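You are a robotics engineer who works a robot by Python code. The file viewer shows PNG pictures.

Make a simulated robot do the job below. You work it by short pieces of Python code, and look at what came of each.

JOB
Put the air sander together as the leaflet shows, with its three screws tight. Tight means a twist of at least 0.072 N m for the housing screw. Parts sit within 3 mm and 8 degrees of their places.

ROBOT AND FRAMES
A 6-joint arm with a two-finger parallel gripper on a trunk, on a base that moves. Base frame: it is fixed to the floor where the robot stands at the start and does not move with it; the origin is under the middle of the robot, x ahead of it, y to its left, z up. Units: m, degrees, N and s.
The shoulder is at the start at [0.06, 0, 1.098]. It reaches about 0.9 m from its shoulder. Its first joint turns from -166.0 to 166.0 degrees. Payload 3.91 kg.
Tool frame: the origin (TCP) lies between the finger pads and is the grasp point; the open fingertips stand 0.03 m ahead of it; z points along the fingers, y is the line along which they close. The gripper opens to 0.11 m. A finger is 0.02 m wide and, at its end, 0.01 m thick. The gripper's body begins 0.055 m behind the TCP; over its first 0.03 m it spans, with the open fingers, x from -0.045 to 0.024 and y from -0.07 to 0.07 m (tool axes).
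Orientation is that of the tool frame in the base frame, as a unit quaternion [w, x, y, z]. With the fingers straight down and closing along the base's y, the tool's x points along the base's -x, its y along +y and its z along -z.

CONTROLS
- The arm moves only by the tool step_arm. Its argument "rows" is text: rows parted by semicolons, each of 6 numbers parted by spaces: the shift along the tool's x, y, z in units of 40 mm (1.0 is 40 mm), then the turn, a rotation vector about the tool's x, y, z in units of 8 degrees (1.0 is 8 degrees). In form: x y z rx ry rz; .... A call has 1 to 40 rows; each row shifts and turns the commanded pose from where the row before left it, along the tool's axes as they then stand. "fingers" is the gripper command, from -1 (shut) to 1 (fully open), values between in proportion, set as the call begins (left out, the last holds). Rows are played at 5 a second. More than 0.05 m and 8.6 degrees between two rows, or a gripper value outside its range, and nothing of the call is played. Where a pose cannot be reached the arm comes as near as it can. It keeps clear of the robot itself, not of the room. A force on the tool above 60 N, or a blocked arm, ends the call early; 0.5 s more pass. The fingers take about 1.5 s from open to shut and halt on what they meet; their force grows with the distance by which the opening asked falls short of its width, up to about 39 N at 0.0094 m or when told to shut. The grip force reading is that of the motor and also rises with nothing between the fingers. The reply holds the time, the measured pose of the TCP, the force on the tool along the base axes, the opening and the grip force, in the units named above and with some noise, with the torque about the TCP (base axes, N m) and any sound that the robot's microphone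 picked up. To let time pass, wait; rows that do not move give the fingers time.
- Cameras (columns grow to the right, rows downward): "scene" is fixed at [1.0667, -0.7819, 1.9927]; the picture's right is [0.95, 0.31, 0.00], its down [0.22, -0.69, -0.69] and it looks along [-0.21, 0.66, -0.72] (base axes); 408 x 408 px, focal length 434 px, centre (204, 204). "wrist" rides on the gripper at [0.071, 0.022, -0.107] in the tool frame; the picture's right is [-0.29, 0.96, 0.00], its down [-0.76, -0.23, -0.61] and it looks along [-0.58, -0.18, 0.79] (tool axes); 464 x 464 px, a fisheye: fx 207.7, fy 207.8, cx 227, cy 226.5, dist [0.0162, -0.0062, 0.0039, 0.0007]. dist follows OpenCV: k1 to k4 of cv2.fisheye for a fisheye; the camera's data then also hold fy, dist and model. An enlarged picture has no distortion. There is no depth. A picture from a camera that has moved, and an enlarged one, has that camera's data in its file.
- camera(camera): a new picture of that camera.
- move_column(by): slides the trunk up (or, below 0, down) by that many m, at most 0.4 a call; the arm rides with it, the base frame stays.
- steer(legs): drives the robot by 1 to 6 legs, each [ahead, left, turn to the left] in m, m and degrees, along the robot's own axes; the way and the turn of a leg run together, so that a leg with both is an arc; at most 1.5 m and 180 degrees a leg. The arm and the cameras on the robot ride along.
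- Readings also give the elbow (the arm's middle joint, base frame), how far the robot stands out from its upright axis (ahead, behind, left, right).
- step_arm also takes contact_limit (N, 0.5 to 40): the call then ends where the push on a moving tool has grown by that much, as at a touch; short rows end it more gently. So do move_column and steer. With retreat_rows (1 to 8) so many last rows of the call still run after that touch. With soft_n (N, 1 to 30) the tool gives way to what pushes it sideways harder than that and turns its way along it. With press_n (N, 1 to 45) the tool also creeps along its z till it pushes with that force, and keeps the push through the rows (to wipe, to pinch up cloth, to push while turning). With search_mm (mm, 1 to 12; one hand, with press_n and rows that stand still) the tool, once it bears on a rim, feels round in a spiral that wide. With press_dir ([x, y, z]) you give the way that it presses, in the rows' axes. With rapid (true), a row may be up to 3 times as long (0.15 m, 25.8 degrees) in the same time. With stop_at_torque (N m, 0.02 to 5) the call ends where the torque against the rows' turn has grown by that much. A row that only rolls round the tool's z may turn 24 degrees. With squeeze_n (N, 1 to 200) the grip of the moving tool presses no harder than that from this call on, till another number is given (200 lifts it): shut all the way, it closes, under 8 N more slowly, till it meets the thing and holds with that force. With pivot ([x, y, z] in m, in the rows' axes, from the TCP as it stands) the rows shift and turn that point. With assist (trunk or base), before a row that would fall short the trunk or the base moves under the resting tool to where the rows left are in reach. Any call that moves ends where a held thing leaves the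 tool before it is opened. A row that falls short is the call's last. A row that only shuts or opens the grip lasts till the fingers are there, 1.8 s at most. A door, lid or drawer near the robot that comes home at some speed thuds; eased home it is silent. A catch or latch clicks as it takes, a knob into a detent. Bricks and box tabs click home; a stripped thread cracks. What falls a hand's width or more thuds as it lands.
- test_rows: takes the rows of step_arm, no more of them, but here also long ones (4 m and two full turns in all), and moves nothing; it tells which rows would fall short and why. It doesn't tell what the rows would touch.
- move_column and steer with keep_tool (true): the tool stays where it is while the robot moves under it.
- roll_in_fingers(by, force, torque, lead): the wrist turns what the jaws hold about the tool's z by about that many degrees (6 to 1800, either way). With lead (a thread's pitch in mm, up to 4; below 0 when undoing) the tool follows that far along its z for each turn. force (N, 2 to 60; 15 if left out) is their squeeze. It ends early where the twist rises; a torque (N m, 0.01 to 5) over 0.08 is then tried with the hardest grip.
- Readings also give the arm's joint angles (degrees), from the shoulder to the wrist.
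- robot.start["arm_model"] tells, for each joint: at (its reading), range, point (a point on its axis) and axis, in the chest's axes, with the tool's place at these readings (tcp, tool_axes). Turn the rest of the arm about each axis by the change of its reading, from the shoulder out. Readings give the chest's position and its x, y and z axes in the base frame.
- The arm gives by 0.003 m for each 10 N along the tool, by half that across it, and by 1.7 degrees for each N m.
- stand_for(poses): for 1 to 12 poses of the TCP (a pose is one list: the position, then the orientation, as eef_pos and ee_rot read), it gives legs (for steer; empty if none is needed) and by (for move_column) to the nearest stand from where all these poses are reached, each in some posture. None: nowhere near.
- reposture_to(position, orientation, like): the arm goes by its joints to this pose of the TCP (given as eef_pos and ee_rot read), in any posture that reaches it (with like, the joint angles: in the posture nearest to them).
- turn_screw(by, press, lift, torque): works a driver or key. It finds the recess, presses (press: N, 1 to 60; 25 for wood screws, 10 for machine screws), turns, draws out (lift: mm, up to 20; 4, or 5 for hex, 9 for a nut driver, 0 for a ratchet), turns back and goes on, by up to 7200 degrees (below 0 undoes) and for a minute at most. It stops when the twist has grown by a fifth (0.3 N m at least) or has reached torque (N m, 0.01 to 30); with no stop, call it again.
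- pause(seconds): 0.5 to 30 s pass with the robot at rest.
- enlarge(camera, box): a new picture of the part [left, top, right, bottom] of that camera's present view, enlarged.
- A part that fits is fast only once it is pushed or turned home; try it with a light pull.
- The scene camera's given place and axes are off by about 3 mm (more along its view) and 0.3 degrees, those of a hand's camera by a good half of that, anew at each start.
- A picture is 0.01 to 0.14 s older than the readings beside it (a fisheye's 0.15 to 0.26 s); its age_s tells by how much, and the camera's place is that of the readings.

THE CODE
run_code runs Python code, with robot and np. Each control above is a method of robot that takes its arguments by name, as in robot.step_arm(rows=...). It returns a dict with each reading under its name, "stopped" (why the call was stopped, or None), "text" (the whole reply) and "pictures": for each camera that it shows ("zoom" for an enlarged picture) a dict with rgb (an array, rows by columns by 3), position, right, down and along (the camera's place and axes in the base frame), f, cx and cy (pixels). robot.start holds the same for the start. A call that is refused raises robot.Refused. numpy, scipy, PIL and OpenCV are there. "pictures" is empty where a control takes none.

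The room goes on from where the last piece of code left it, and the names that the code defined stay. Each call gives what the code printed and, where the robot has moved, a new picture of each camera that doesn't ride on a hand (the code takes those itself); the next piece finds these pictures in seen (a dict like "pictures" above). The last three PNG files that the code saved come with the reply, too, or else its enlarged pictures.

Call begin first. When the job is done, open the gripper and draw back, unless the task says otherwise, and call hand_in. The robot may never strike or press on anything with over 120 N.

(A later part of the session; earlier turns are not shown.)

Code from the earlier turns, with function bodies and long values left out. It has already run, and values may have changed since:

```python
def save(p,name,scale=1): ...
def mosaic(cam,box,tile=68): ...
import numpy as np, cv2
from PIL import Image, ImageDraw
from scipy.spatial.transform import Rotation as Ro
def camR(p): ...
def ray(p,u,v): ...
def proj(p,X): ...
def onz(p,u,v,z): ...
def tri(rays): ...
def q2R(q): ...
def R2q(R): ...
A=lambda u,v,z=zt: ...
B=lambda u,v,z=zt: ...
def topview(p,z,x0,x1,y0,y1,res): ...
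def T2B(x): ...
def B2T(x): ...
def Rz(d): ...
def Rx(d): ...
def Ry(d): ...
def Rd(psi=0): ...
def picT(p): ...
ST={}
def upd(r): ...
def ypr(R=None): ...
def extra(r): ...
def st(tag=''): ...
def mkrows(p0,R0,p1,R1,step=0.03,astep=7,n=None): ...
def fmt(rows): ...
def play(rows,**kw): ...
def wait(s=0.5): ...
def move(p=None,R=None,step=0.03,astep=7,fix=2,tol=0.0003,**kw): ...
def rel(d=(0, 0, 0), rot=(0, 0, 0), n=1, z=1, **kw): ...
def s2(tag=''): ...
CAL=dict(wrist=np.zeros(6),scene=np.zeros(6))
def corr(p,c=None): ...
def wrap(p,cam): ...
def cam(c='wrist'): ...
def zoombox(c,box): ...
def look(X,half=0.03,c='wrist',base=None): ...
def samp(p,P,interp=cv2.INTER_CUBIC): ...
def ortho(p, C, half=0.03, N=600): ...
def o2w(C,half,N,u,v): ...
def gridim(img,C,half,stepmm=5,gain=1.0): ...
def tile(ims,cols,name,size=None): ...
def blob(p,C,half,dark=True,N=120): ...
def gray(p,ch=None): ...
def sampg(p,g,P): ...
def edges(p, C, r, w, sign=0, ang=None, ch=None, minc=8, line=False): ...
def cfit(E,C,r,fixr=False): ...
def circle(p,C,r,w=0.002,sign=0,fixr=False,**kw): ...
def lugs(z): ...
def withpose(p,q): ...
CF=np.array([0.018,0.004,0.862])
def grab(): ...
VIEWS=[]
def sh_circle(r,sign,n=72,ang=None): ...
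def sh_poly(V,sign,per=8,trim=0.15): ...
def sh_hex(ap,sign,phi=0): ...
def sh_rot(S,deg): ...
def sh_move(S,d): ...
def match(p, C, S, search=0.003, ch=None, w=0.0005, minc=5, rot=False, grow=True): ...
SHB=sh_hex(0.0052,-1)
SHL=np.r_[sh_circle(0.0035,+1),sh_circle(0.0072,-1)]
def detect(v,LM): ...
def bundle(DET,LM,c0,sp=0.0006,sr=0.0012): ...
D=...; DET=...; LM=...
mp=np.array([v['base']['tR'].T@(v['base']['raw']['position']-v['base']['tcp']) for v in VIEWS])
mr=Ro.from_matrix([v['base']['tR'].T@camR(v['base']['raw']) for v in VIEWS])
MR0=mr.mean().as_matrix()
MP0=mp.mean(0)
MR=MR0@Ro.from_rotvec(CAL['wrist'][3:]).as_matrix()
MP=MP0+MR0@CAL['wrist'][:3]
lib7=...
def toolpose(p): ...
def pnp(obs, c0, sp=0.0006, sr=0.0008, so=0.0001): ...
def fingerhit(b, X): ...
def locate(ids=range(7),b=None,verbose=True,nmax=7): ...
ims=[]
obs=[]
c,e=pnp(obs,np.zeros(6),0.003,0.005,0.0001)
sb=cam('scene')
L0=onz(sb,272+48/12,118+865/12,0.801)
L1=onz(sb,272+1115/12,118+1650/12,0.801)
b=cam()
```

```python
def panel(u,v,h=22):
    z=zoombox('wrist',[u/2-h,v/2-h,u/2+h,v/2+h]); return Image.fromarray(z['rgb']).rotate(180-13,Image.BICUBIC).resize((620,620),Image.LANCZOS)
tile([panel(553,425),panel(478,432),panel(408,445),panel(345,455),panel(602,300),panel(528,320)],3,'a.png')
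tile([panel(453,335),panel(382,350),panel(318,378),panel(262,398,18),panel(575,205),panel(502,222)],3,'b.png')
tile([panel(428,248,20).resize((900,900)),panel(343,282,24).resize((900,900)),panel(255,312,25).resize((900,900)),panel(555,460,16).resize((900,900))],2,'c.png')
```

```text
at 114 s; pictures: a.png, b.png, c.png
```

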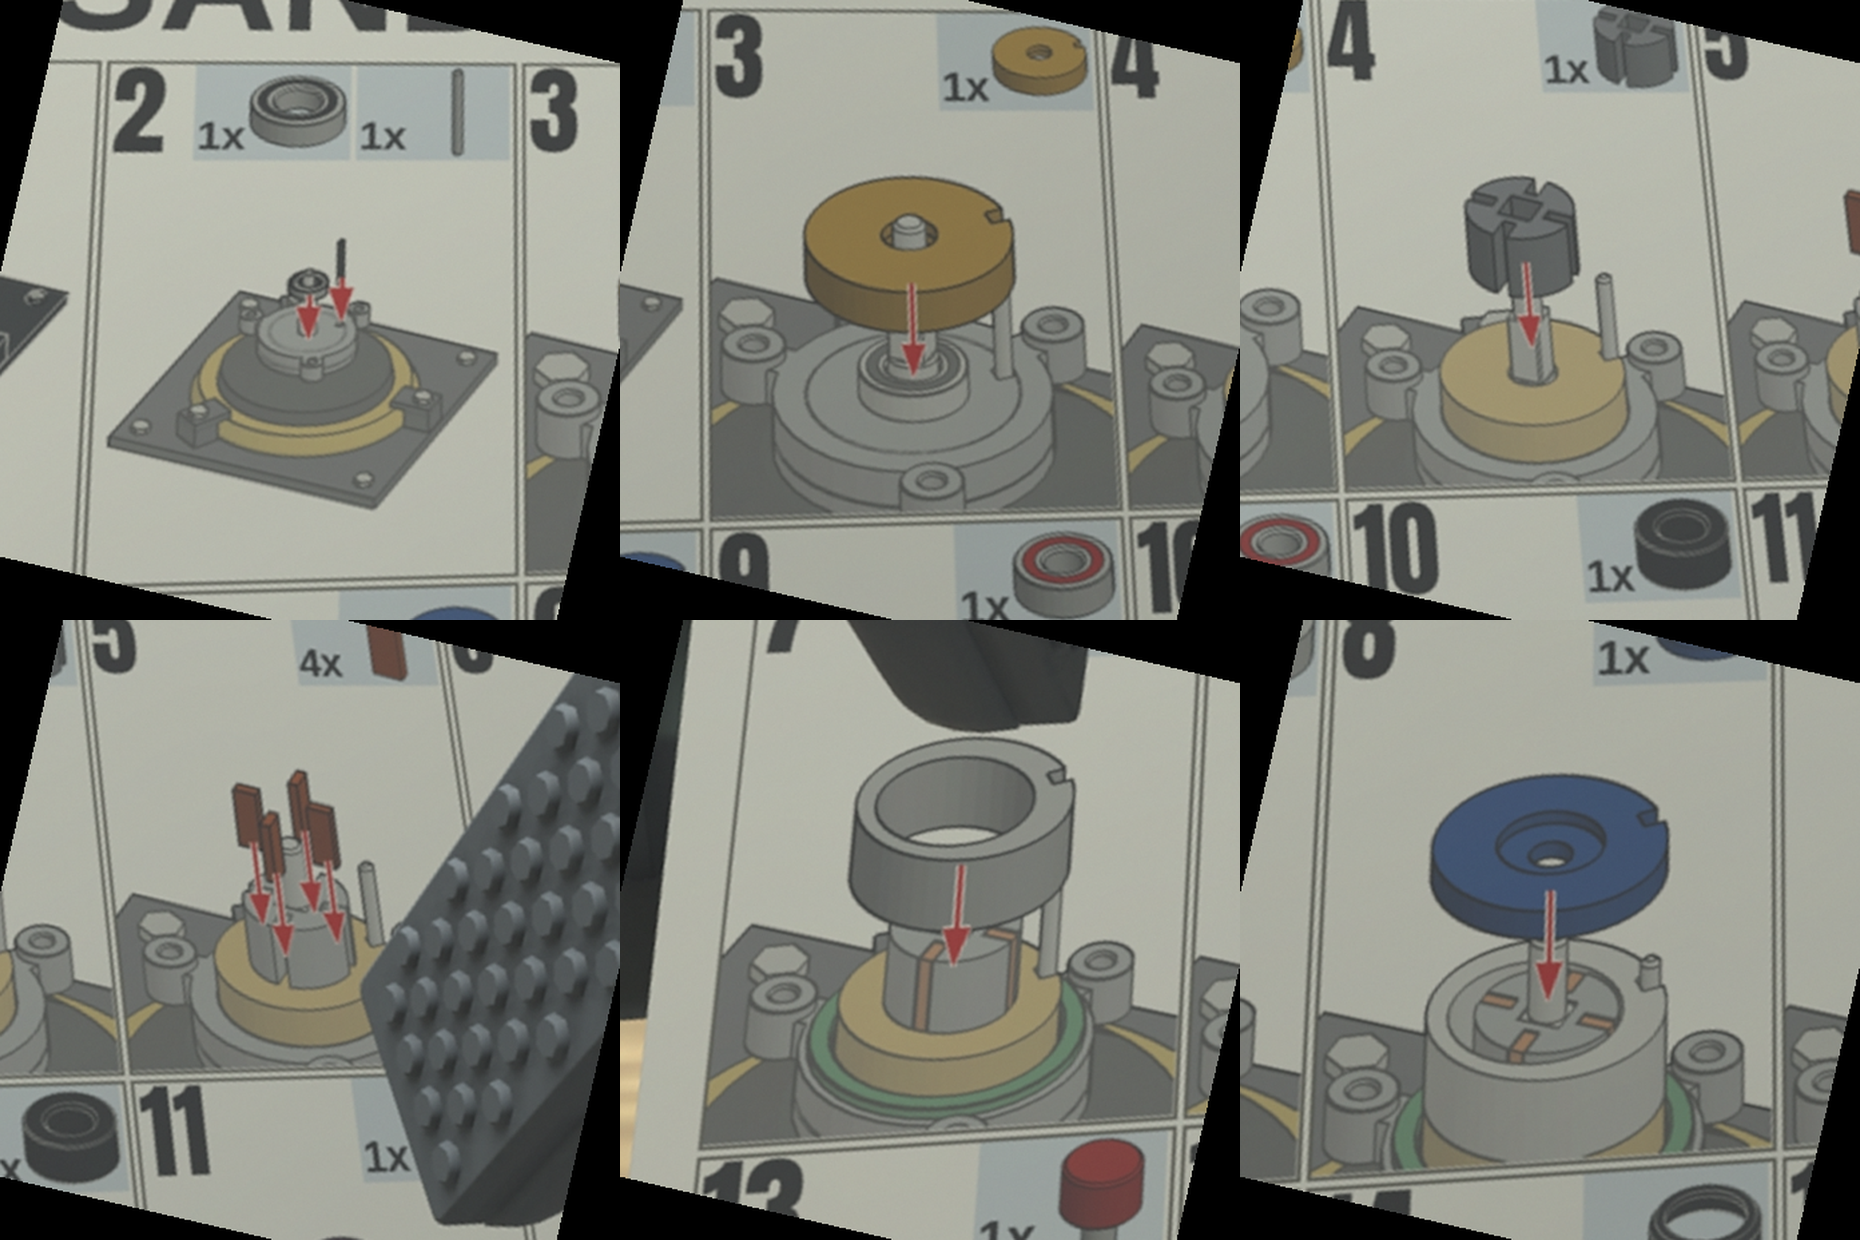

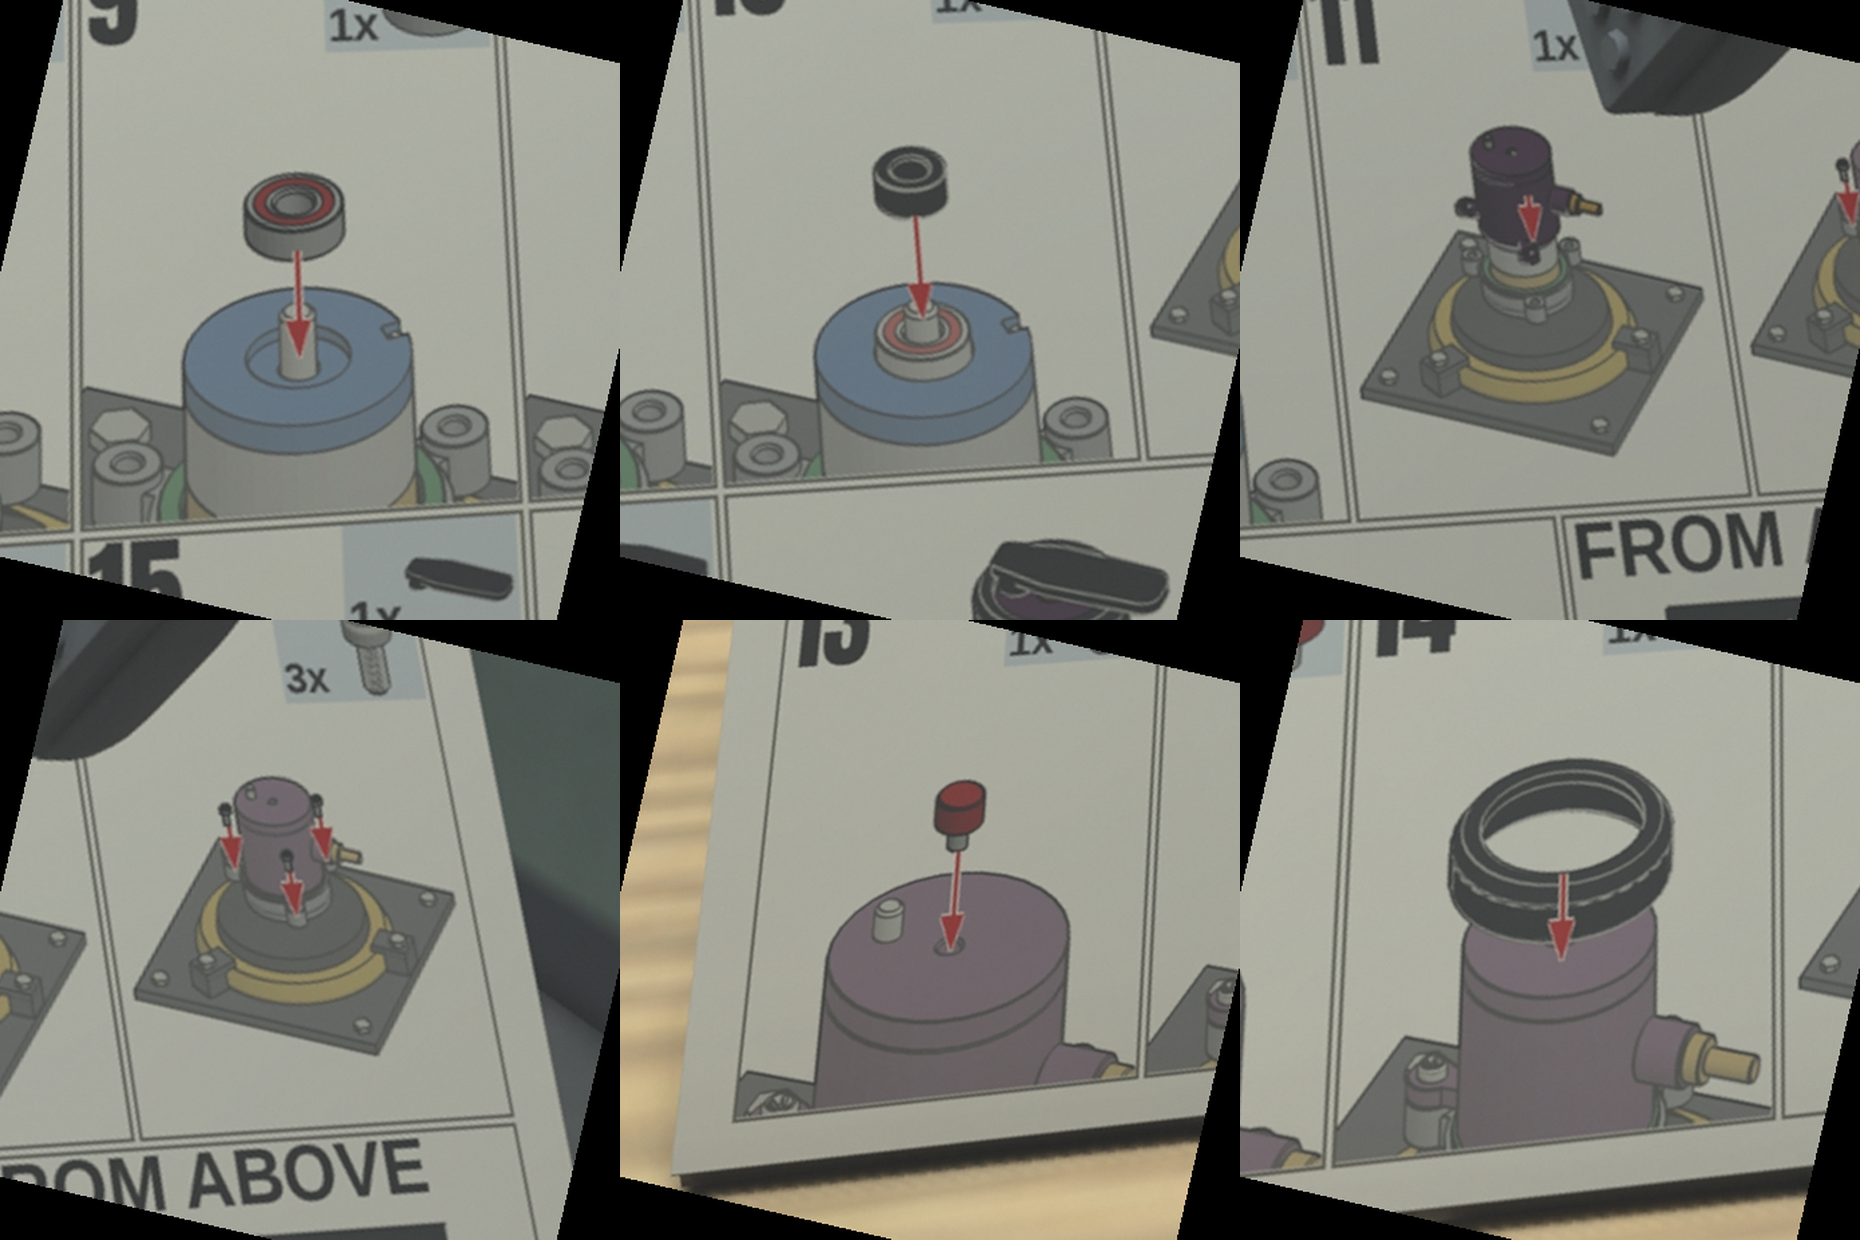

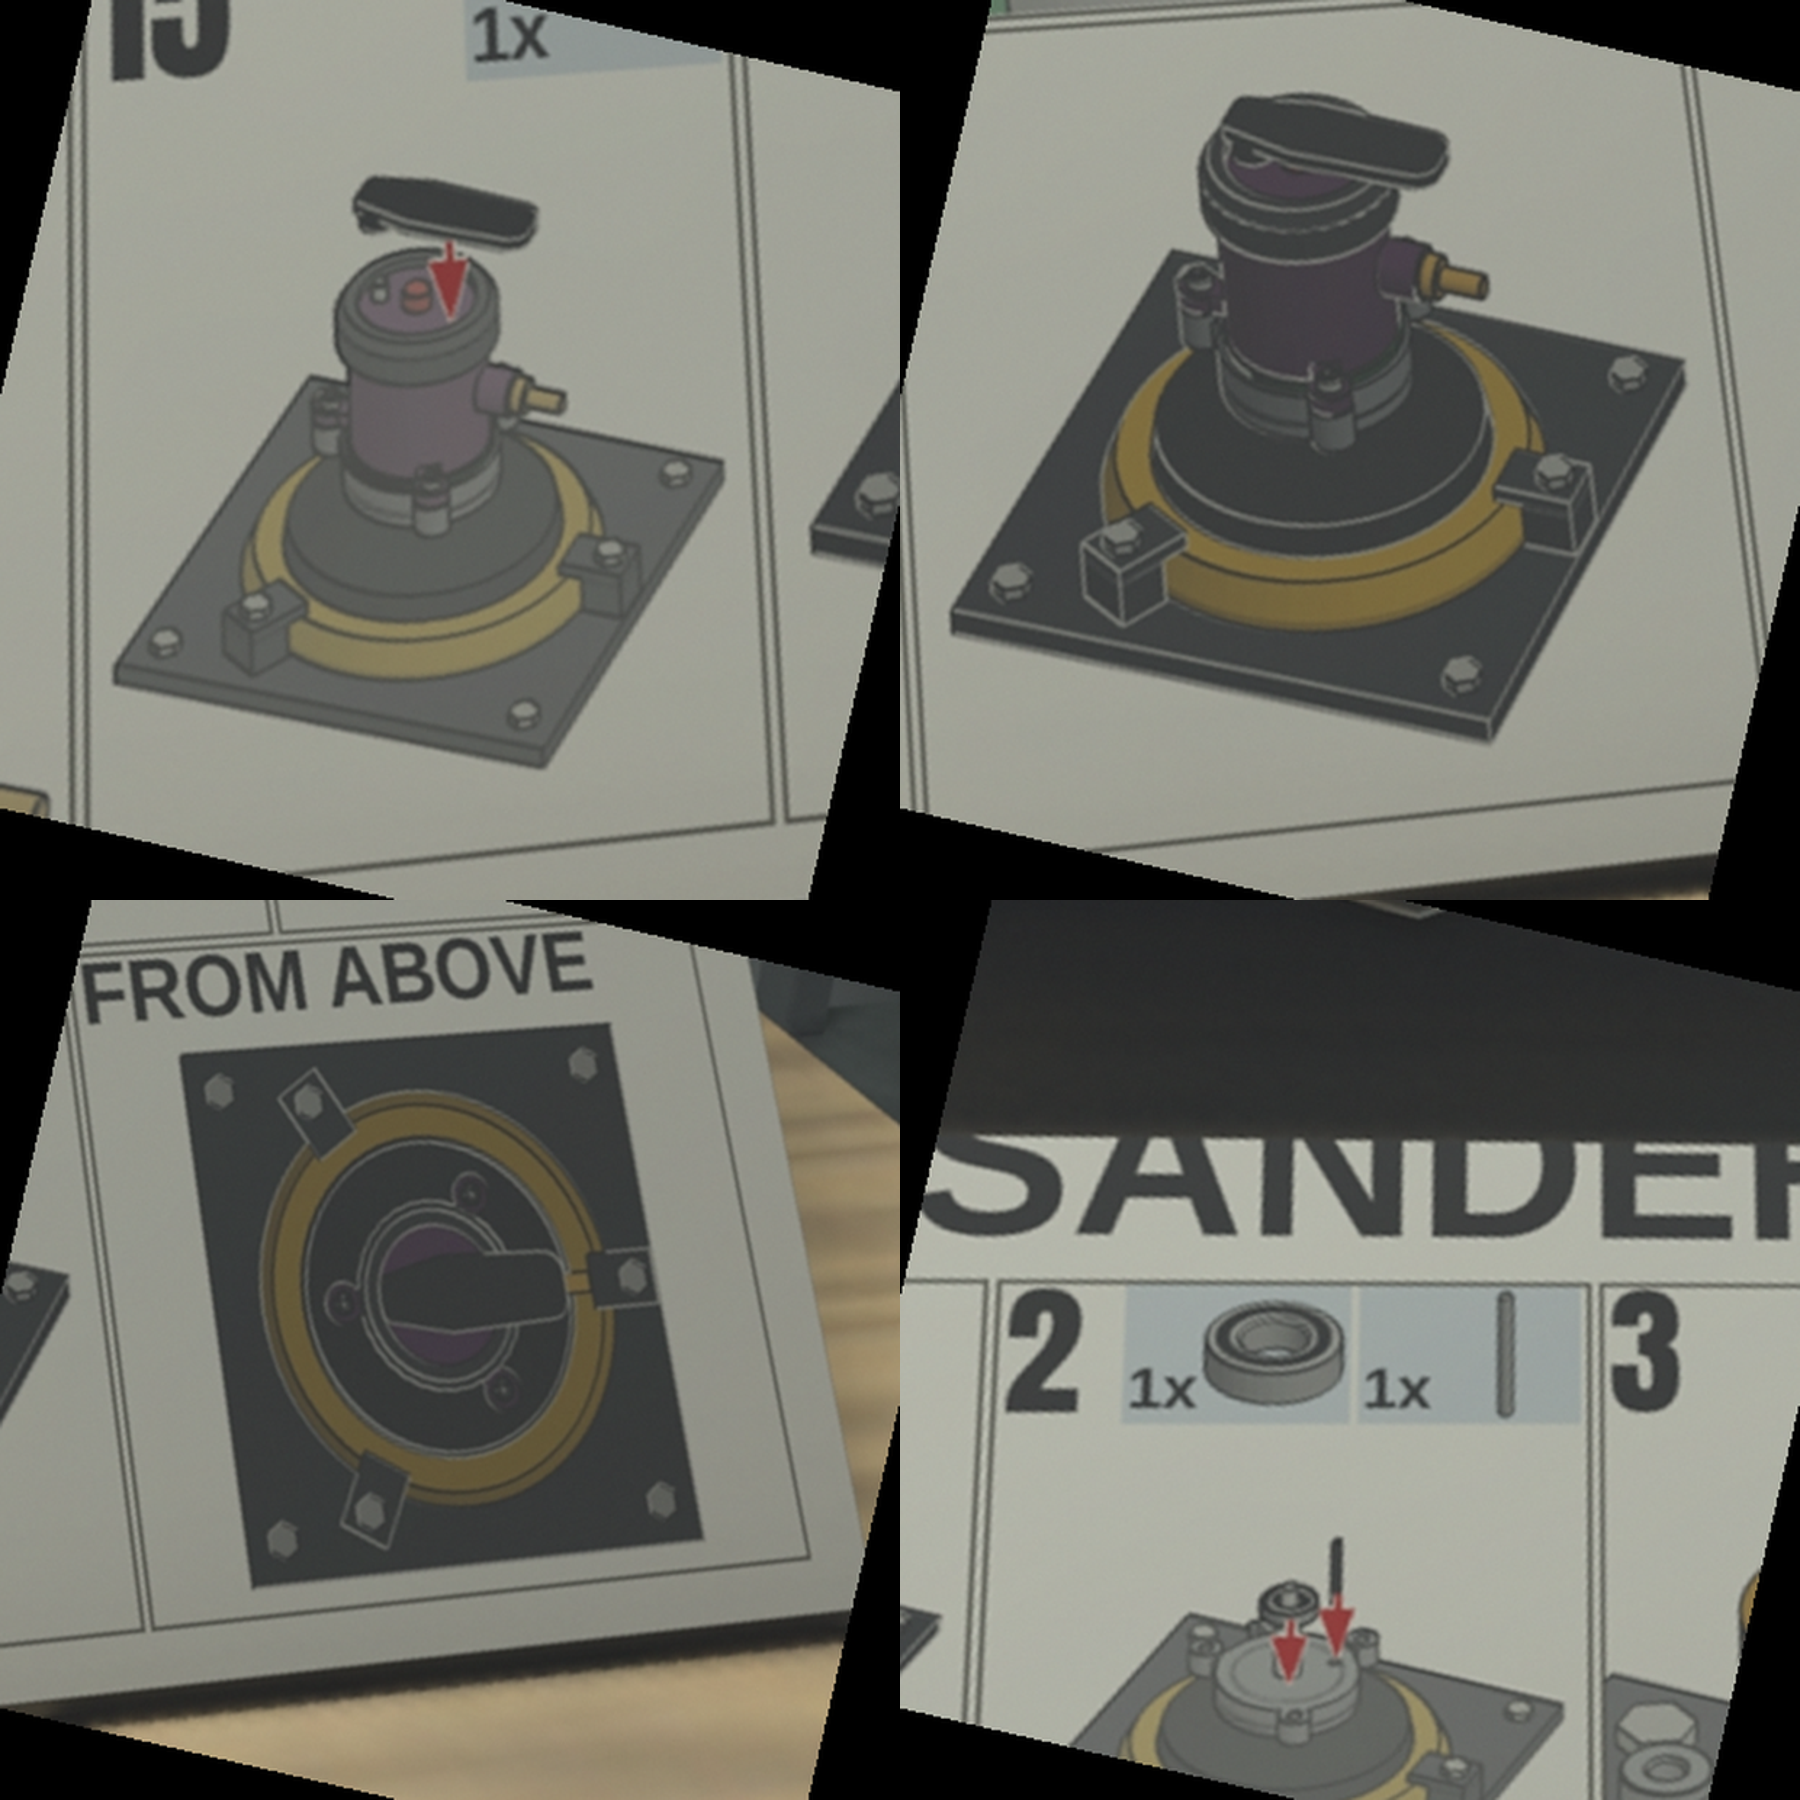

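```python
move([0.0,-0.2,1.06],Rd(0),fix=0); wait(); st()
sb=cam('scene')
A=lambda u,v,z:np.round(onz(sb,126+u/12,112+v/12,z)*1000,1)
B=lambda u,v,z:np.round(onz(sb,215+u/12,175+v/12,z)*1000,1)
for n,a in dict(v1=(219,541,.821),v2=(320,632,.821),v3=(428,725,.821),v4=(539,823,.821),pin=(677,884,.845),cyl=(414,506,.822),grip=(881,738,.82),blue=(846,508,.815),gold=(942,350,.812),brown=(1177,491,.822),red=(718,413,.808),spacer=(763,271,.809),bolt1=(835,197,.804),bolt2=(1428,631,.804),tip=(1090,98,.81),end=(1460,325,.815)).items(): print(n,A(*a))
for n,a in dict(brg=(367,827,.809),s1=(500,973,.82),s2=(642,1097,.82),s3=(789,1226,.82),valve=(968,1391,.82),lever=(655,808,.815),oring=(931,757,.803),rotor=(782,499,.822),house=(1177,914,.86),bolt3=(827,430,.804),bolt4=(1572,998,.804)).items(): print(n,B(*a))
b=cam(); save(b,'a.png',2)
```

```text
t=116 p(mm) [   1.  -200.6 1061. ] ypr [-0.31  0.31 -0.09] F [ 0.7 -0.5 -1.2] M [ 0.01 -0.01  0.  ] w=110.3 gf 0.0  mean force: [0.03, 0.25, 0.18]
v1 [-84.9 437.  821. ]
v2 [-85.4 375.2 821. ]
v3 [-84.8 313.2 821. ]
v4 [-84.8 250.9 821. ]
pin [-82.3 178.7 845. ]
cyl [-21.8 408.5 822. ]
grip [ 29.6 212.6 820. ]
blue [100.3 318.3 815. ]
gold [186.7 369.  812. ]
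brown [191.2 245.1 822. ]
red [103.5 396.  808. ]
spacer [167.8 450.8 809. ]
bolt1 [221.9 475.  804. ]
bolt2 [223.4 148.7 804. ]
tip [333.8 455.9 810. ]
end [341.3 257.  815. ]
brg [ -69.8 -162.7  809. ]
s1 [ -83.8 -230.4  820. ]
s2 [ -83.5 -285.6  820. ]
s3 [ -83.3 -340.7  820. ]
valve [ -85.  -406.5  820. ]
lever [  -4.  -213.9  815. ]
oring [  81.1 -246.4  803. ]
rotor [ 108.  -157.4  822. ]
house [  49.8 -353.3  860. ]
bolt3 [ 154.2 -136.4  804. ]
bolt4 [ 155.2 -422.7  804. ]
at 116 s; pictures: scene, a.png
```

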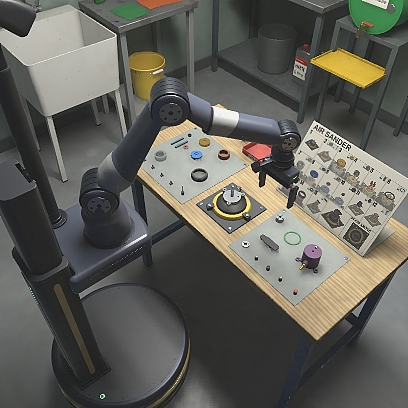

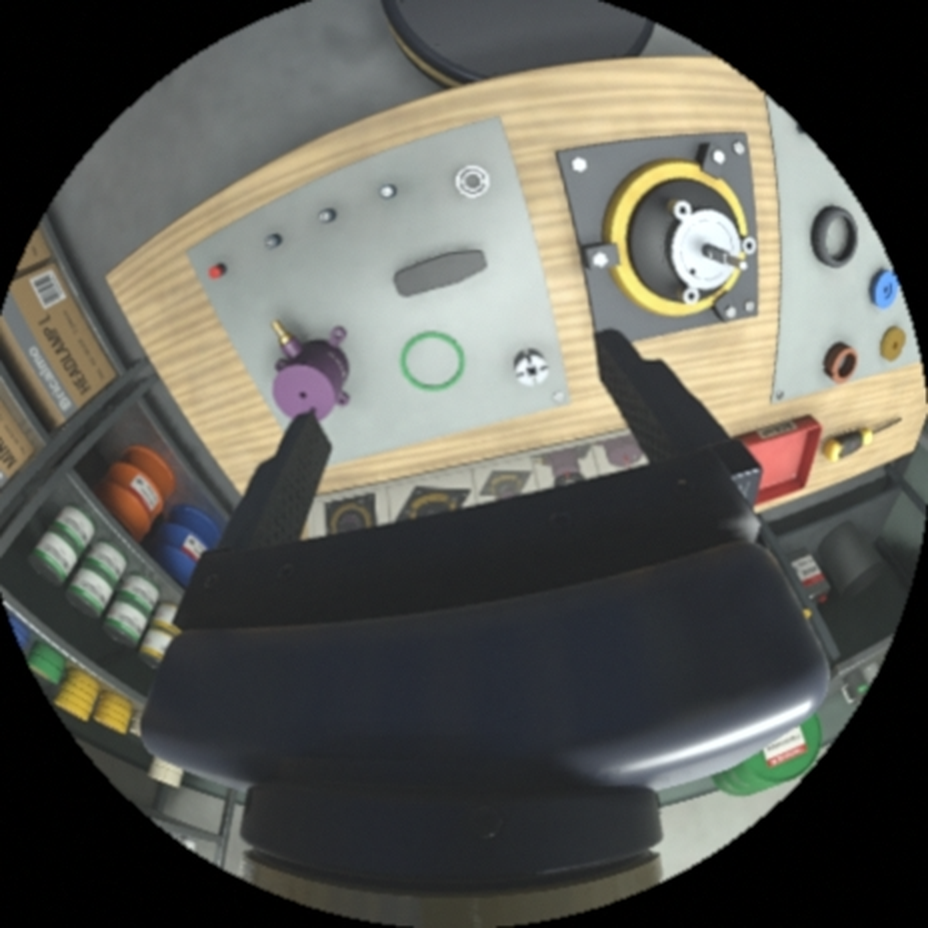

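```python
PART=dict(v1=(-84.9,437,815,18),v2=(-85.4,375.2,815,18),v3=(-84.8,313.2,815,18),v4=(-84.8,250.9,815,18),pin=(-82.3,178.7,825,30),cyl=(-21.8,408.5,815,38),grip=(29.6,212.6,812,45),blue=(100.3,318.3,810,35),gold=(186.7,369,808,35),red=(103.5,396,806,18),spacer=(167.8,450.8,806,18),
 brg=(-69.8,-162.7,806,20),s1=(-83.8,-230.4,812,18),s2=(-83.5,-285.6,812,18),s3=(-83.3,-340.7,812,18),valve=(-85,-406.5,812,18),lever=(-4,-213.9,810,50),oring=(81.1,-246.4,803,40),rotor=(108,-157.4,812,26),house=(49.8,-353.3,835,65),
 b1=(221.9,475,804,18),b2=(223.4,148.7,804,18),b3=(154.2,-136.4,804,18),b4=(155.2,-422.7,804,18),spin=(16,5.6,885,36),brown=(191.2,245.1,815,35))
PART={k:np.array(v)/1000 for k,v in PART.items()}
PICS={k:[] for k in PART}
def snap(names,ids=range(7)):
    c,b=locate(ids,nmax=5)
    for n in names:
        X=PART[n][:3]; uv=proj(b,X)
        if np.hypot(uv[0]-227,uv[1]-226.5)>185 or fingerhit(b,X): continue
        PICS[n].append(corr(look(X,PART[n][3],base=b),c))
RM=['brg','s1','s2','s3','valve','lever','oring','rotor','house','b3','b4']
for p,psi in [((0.02,-0.18,0.96),0),((-0.07,-0.26,0.96),0),((0.0,-0.22,0.96),-90),((0.02,-0.2,0.96),60)]:
    move(p,Rd(psi),fix=0); wait(0.6); st(); snap(RM+['spin'],[1,3,5,0,2,4,6])
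def show(names,fn,size=370):
    m=max(len(PICS[n]) for n in names); ims=[]
    for n in names: ims+= [p['rgb'] for p in PICS[n]]+[np.zeros((464,464,3),np.uint8)]*(m-len(PICS[n]))
    tile(ims,m,fn,size)
show(['brg','s1','valve','lever'],'a.png',464); show(['oring','rotor','house','spin'],'b.png',464)
```

```text
t=118 p(mm) [  19.9 -179.6  958.6] ypr [ 0.2  -0.11  0.2 ] F [0.5 0.8 0.1] M [-0.01 -0.01  0.  ] w=110.3 gf 0.1  mean force: [-0.01, 0.21, -0.05]
locate [3, 5, 0, 4] res mrad [0.02 0.04 0.05 0.07] tcp [  19.97 -179.83  958.8 ] ypr [ 0.28 -0.08  0.1 ]
 t=121 p(mm) [ -70.3 -262.   961. ] ypr [-0.31  0.16 -0.04] F [ 0.6  0.2 -0.5] M [-0.01 -0.02 -0.02] w=110.3 gf 0.0  mean force: [0.52, -0.13, 0.06]
locate [3, 5, 0] res mrad [0.05 0.04 0.02] tcp [ -70.23 -261.33  960.67] ypr [-0.15  0.19 -0.12]
 t=124 p(mm) [  -0.5 -217.6  960.3] ypr [-89.85  -0.11   0.03] F [ 0.2 -0.1  0.4] M [0.05 0.02 0.04] w=110.3 gf 0.1  mean force: [0.4, 0.17, 0.02]
locate [3, 5] res mrad [0.01 0.01] tcp [  -0.41 -218.32  959.36] ypr [-89.8   -0.15  -0.01]
 t=130 p(mm) [  20.8 -202.5  959.9] ypr [59.94  0.    0.11] F [-0.  -0.5  0. ] M [-0.02  0.02  0.02] w=110.3 gf 0.0  mean force: [-0.05, -0.03, 0.08]
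locate [1, 5] res mrad [0.04 0.03] tcp [  20.54 -200.52  959.3 ] ypr [60.   -0.11  0.07]
at 130 s; pictures: scene, a.png, b.png
```

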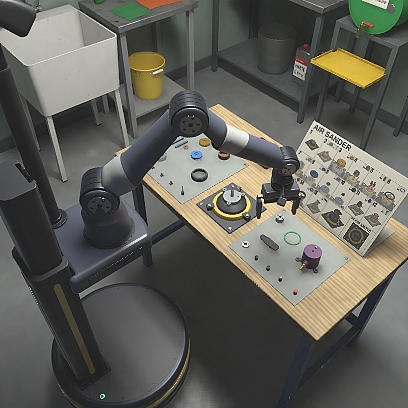

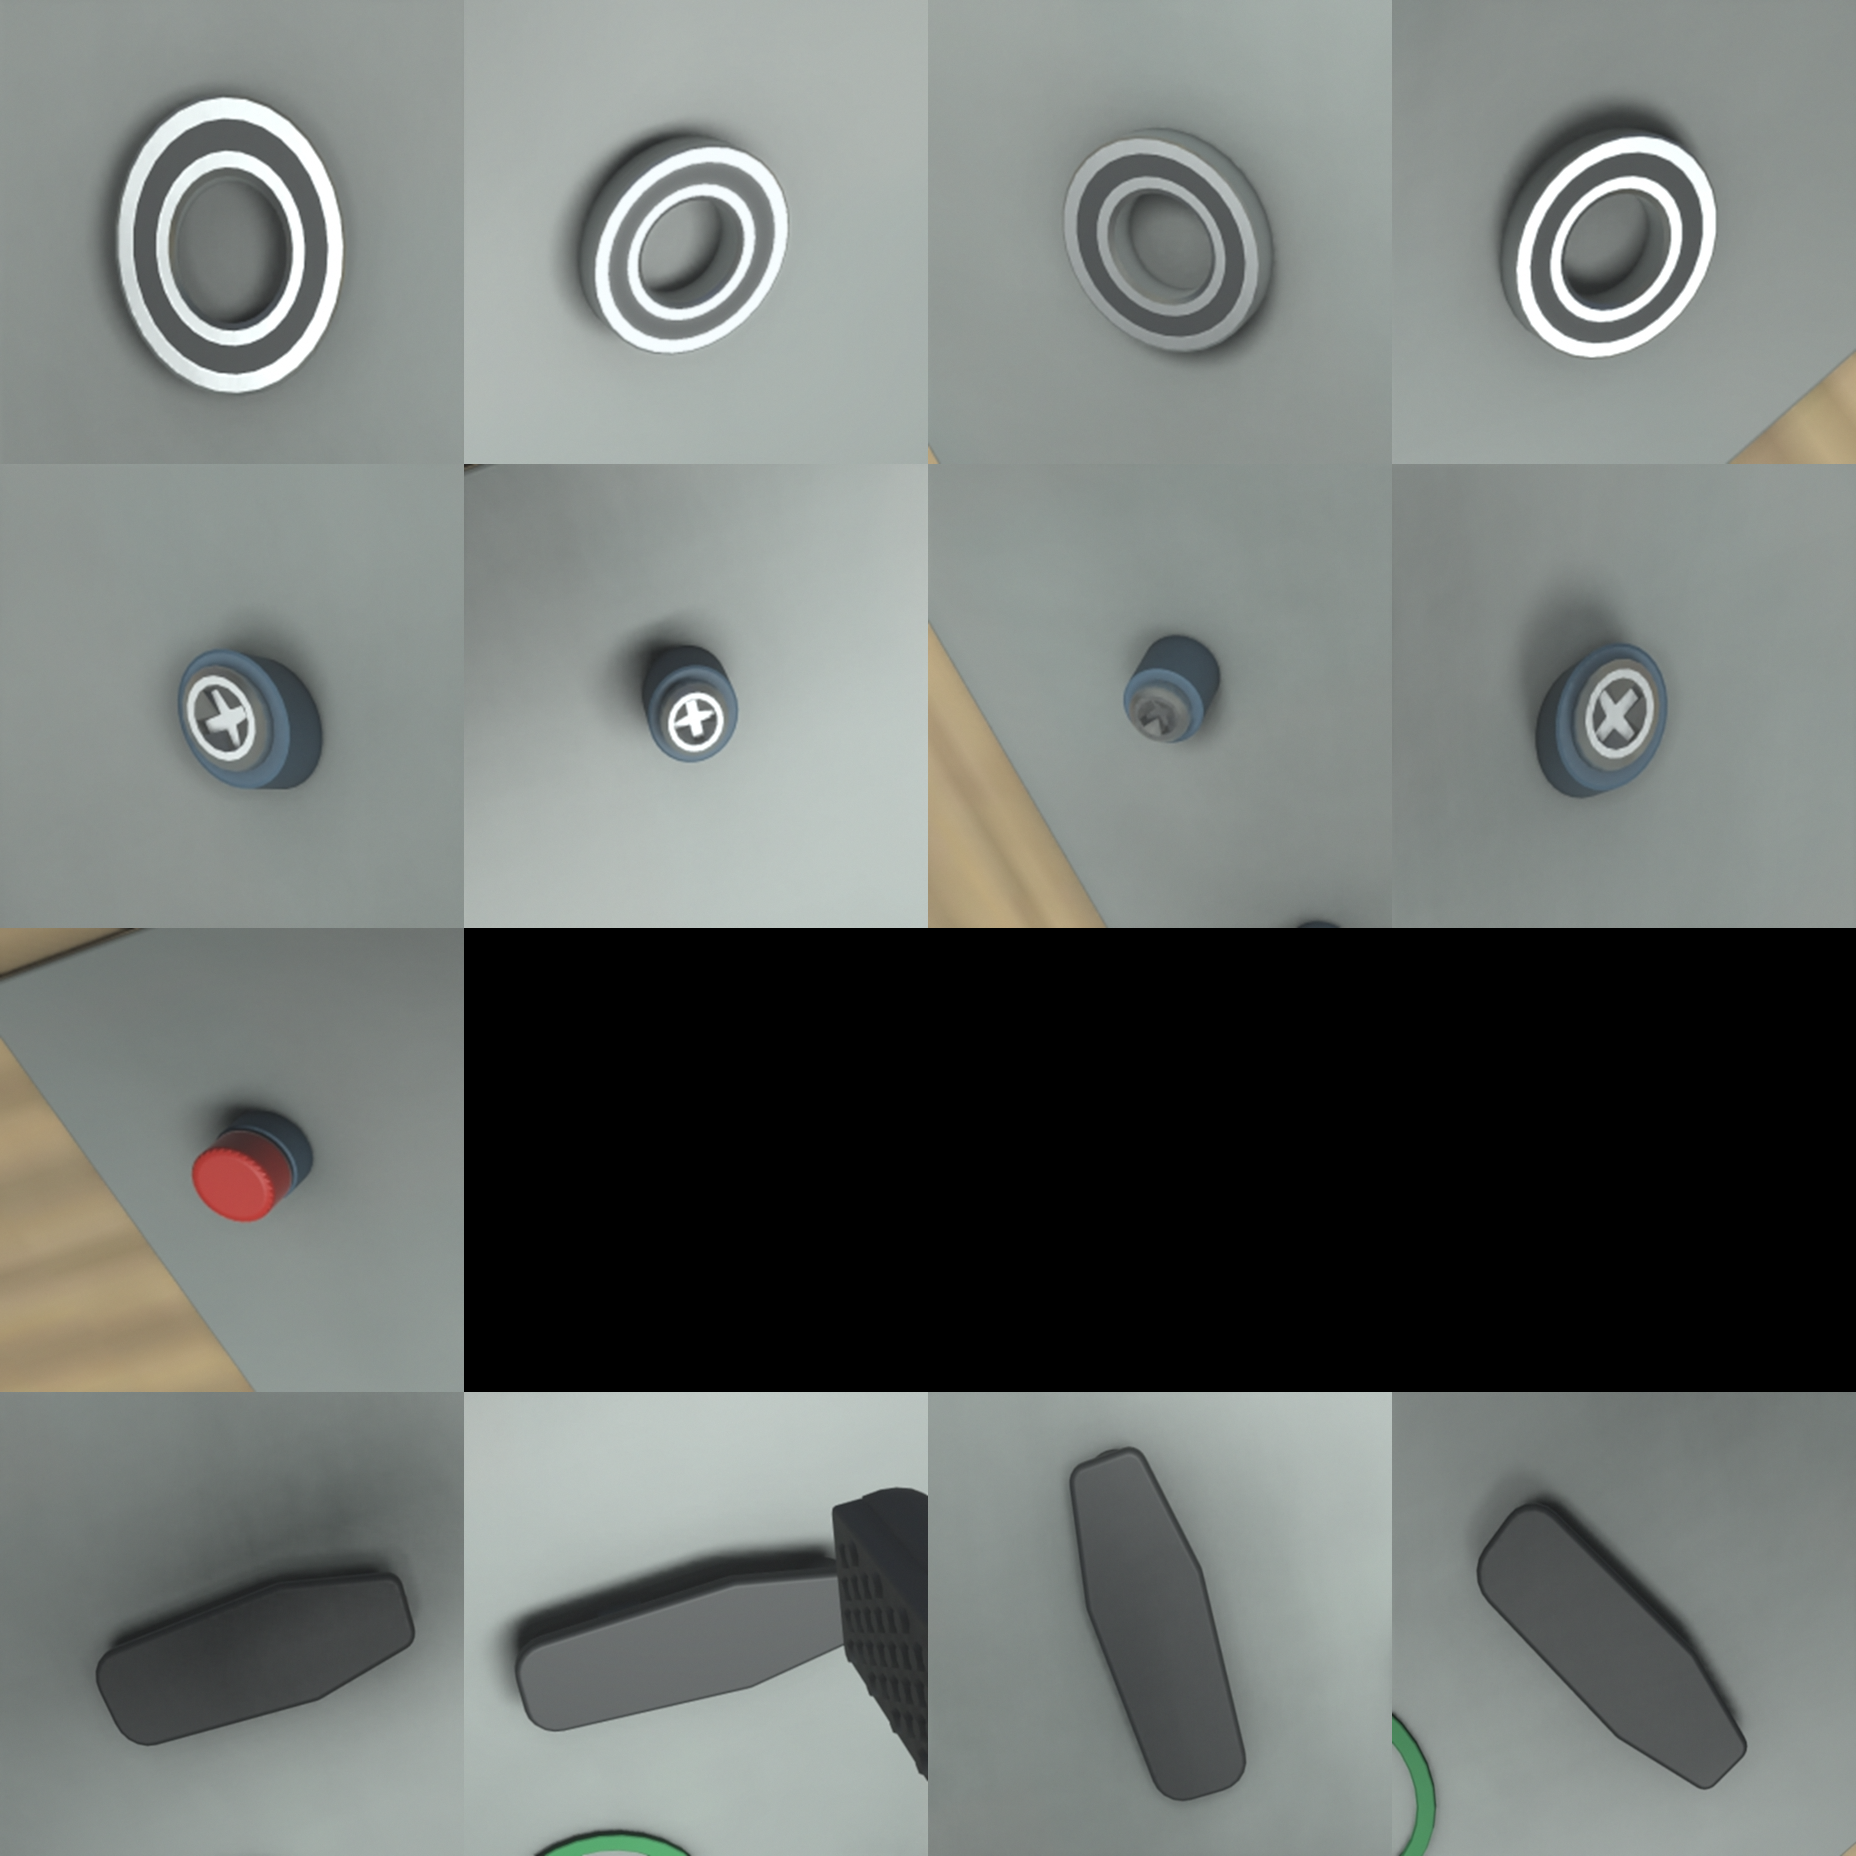

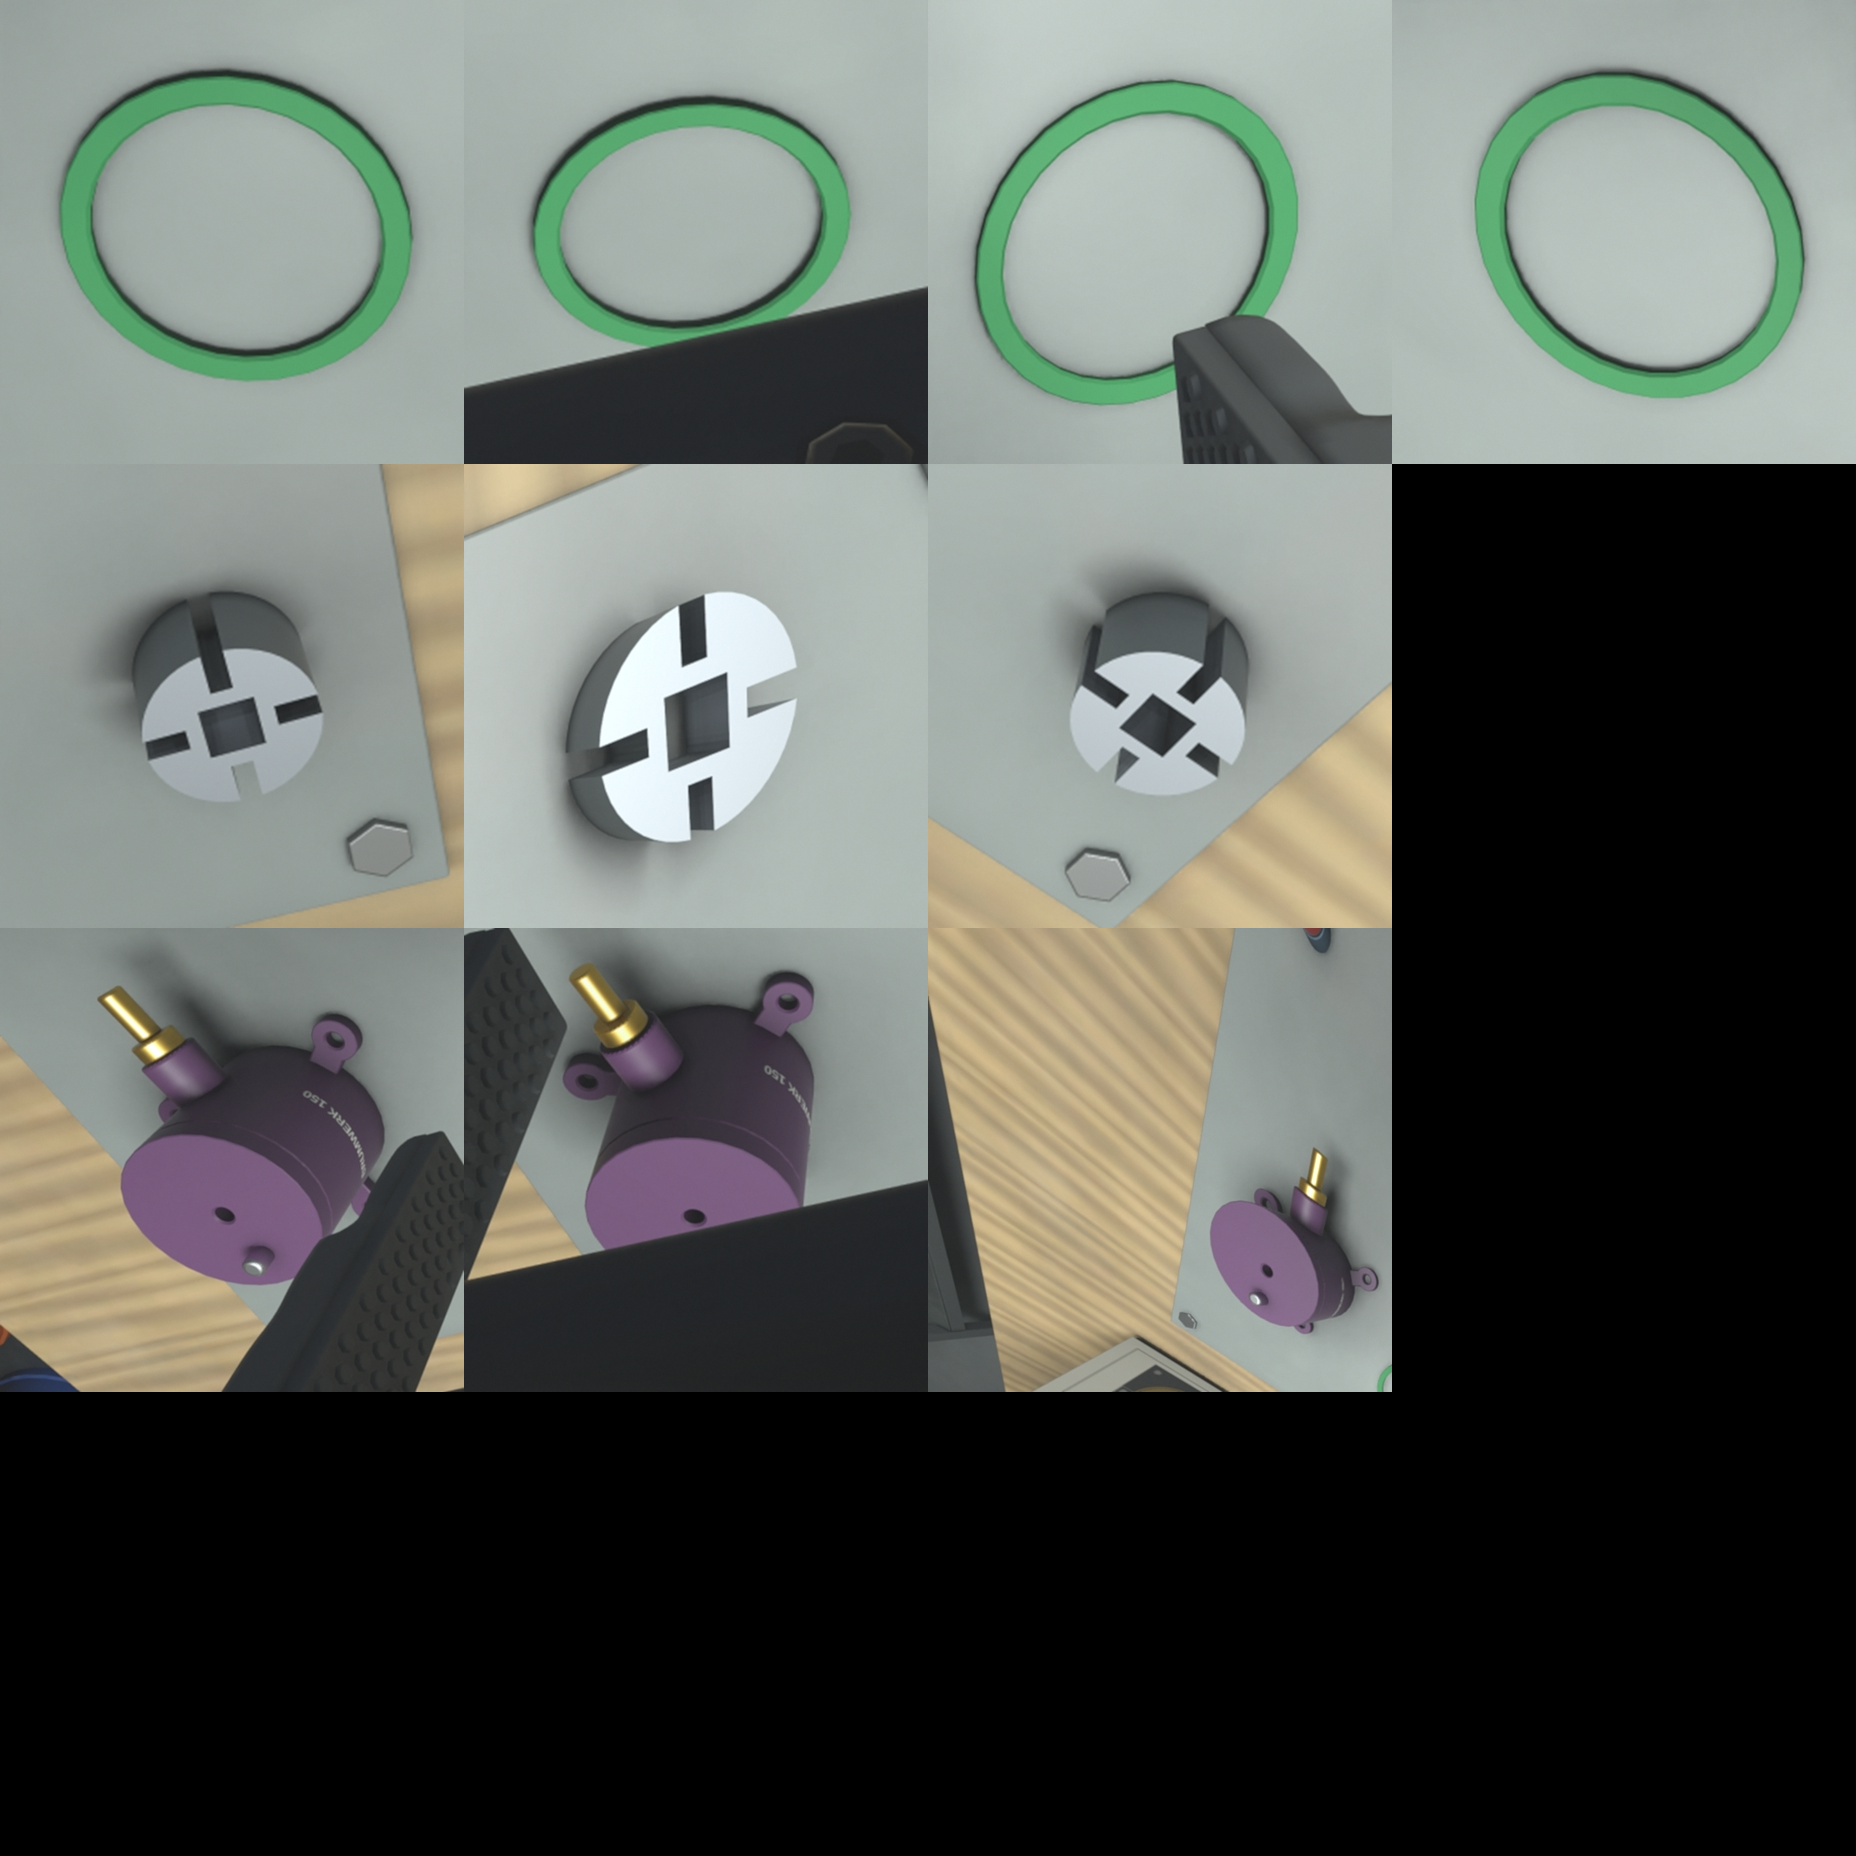

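```python
move([-0.03,0.05,1.02],Rd(0),fix=0)
upd(robot.steer(legs=[[0.07,-0.025,0]])); st(); print(ST['r']['robot x, y, heading'],B2T(ST['r']['chest position']))
LMT=['v1','v2','v3','v4','pin','cyl','grip','blue','gold','red','spacer','b1','b2','brown']
for p,psi in [((-0.03,0.2,0.96),0),((0.0,0.33,0.96),30),((0.12,0.3,0.96),0),((0.13,0.33,0.96),80),((-0.02,0.30,0.96),-60)]:
    move(p,Rd(psi),fix=0); wait(0.6); st(); snap(LMT,[0,2,4,6,1,3,5])
print({k:len(v) for k,v in PICS.items()})
show(['v4','pin','red','spacer'],'a.png',370); show(['cyl','grip','blue','gold'],'b.png',370)
```

```text
t=134 p(mm) [  38.8   26.6 1018.8] ypr [ 0.2  -0.09 -0.31] F [-0.3  0.8  0.2] M [ 0.    0.01 -0.02] w=110.3 gf 0.0  
[0.5275, -0.0108, 57.7] [-0.4288  0.0755  1.0975]
 t=136 p(mm) [-30.6 200.3 961.1] ypr [ 0.1  -0.16  0.05] F [ 0.4  0.4 -0.2] M [ 0.01 -0.    0.  ] w=110.3 gf 0.0  mean force: [0.3, 0.52, 0.11]
locate [0, 2, 6, 3, 5] res mrad [0.05 0.04 0.06 0.08 0.09] tcp [-31.5  201.33 960.12] ypr [ 0.25 -0.21  0.03]
 t=139 p(mm) [  0.  330.8 959. ] ypr [29.93  0.03 -0.11] F [-0.8 -0.4 -0.1] M [ 0.01 -0.    0.01] w=110.3 gf 0.0  mean force: [0.03, 0.38, -0.11]
locate [0, 4] res mrad [0.05 0.05] tcp [  0.4  331.51 958.82] ypr [29.93  0.07 -0.07]
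 t=142 p(mm) [120.3 298.4 959.7] ypr [-0.06  0.06 -0.1 ] F [ 0.2  0.2 -0.2] M [0.03 0.01 0.02] w=110.3 gf 0.2  mean force: [-0.08, 0.26, 0.06]
locate [0, 4] res mrad [0.05 0.06] tcp [120.08 300.43 959.06] ypr [ 0.05  0.09 -0.13]
 t=145 p(mm) [129.3 331.2 960.2] ypr [80.26  0.   -0.  ] F [-0.4 -0.3  0.1] M [ 0.03  0.02 -0.02] w=110.3 gf 0.1  mean force: [-0.13, 0.0, -0.33]
no landmarks
 t=151 p(mm) [-19.5 299.  959. ] ypr [-60.21  -0.26   0.02] F [-0.1  0.3 -0.2] M [0.01 0.01 0.03] w=110.3 gf 0.1  mean force: [0.02, 0.01, 0.03]
no landmarks
{'v1': 2, 'v2': 3, 'v3': 3, 'v4': 3, 'pin': 1, 'cyl': 4, 'grip': 4, 'blue': 3, 'gold': 3, 'red': 5, 'spacer': 2, 'brg': 4, 's1': 4, 's2': 4, 's3': 3, 'valve': 1, 'lever': 4, 'oring': 4, 'rotor': 3, 'house': 3, 'b1': 2, 'b2': 1, 'b3': 2, 'b4': 0, 'spin': 0, 'brown': 2}
at 151 s; pictures: scene, a.png, b.png
```

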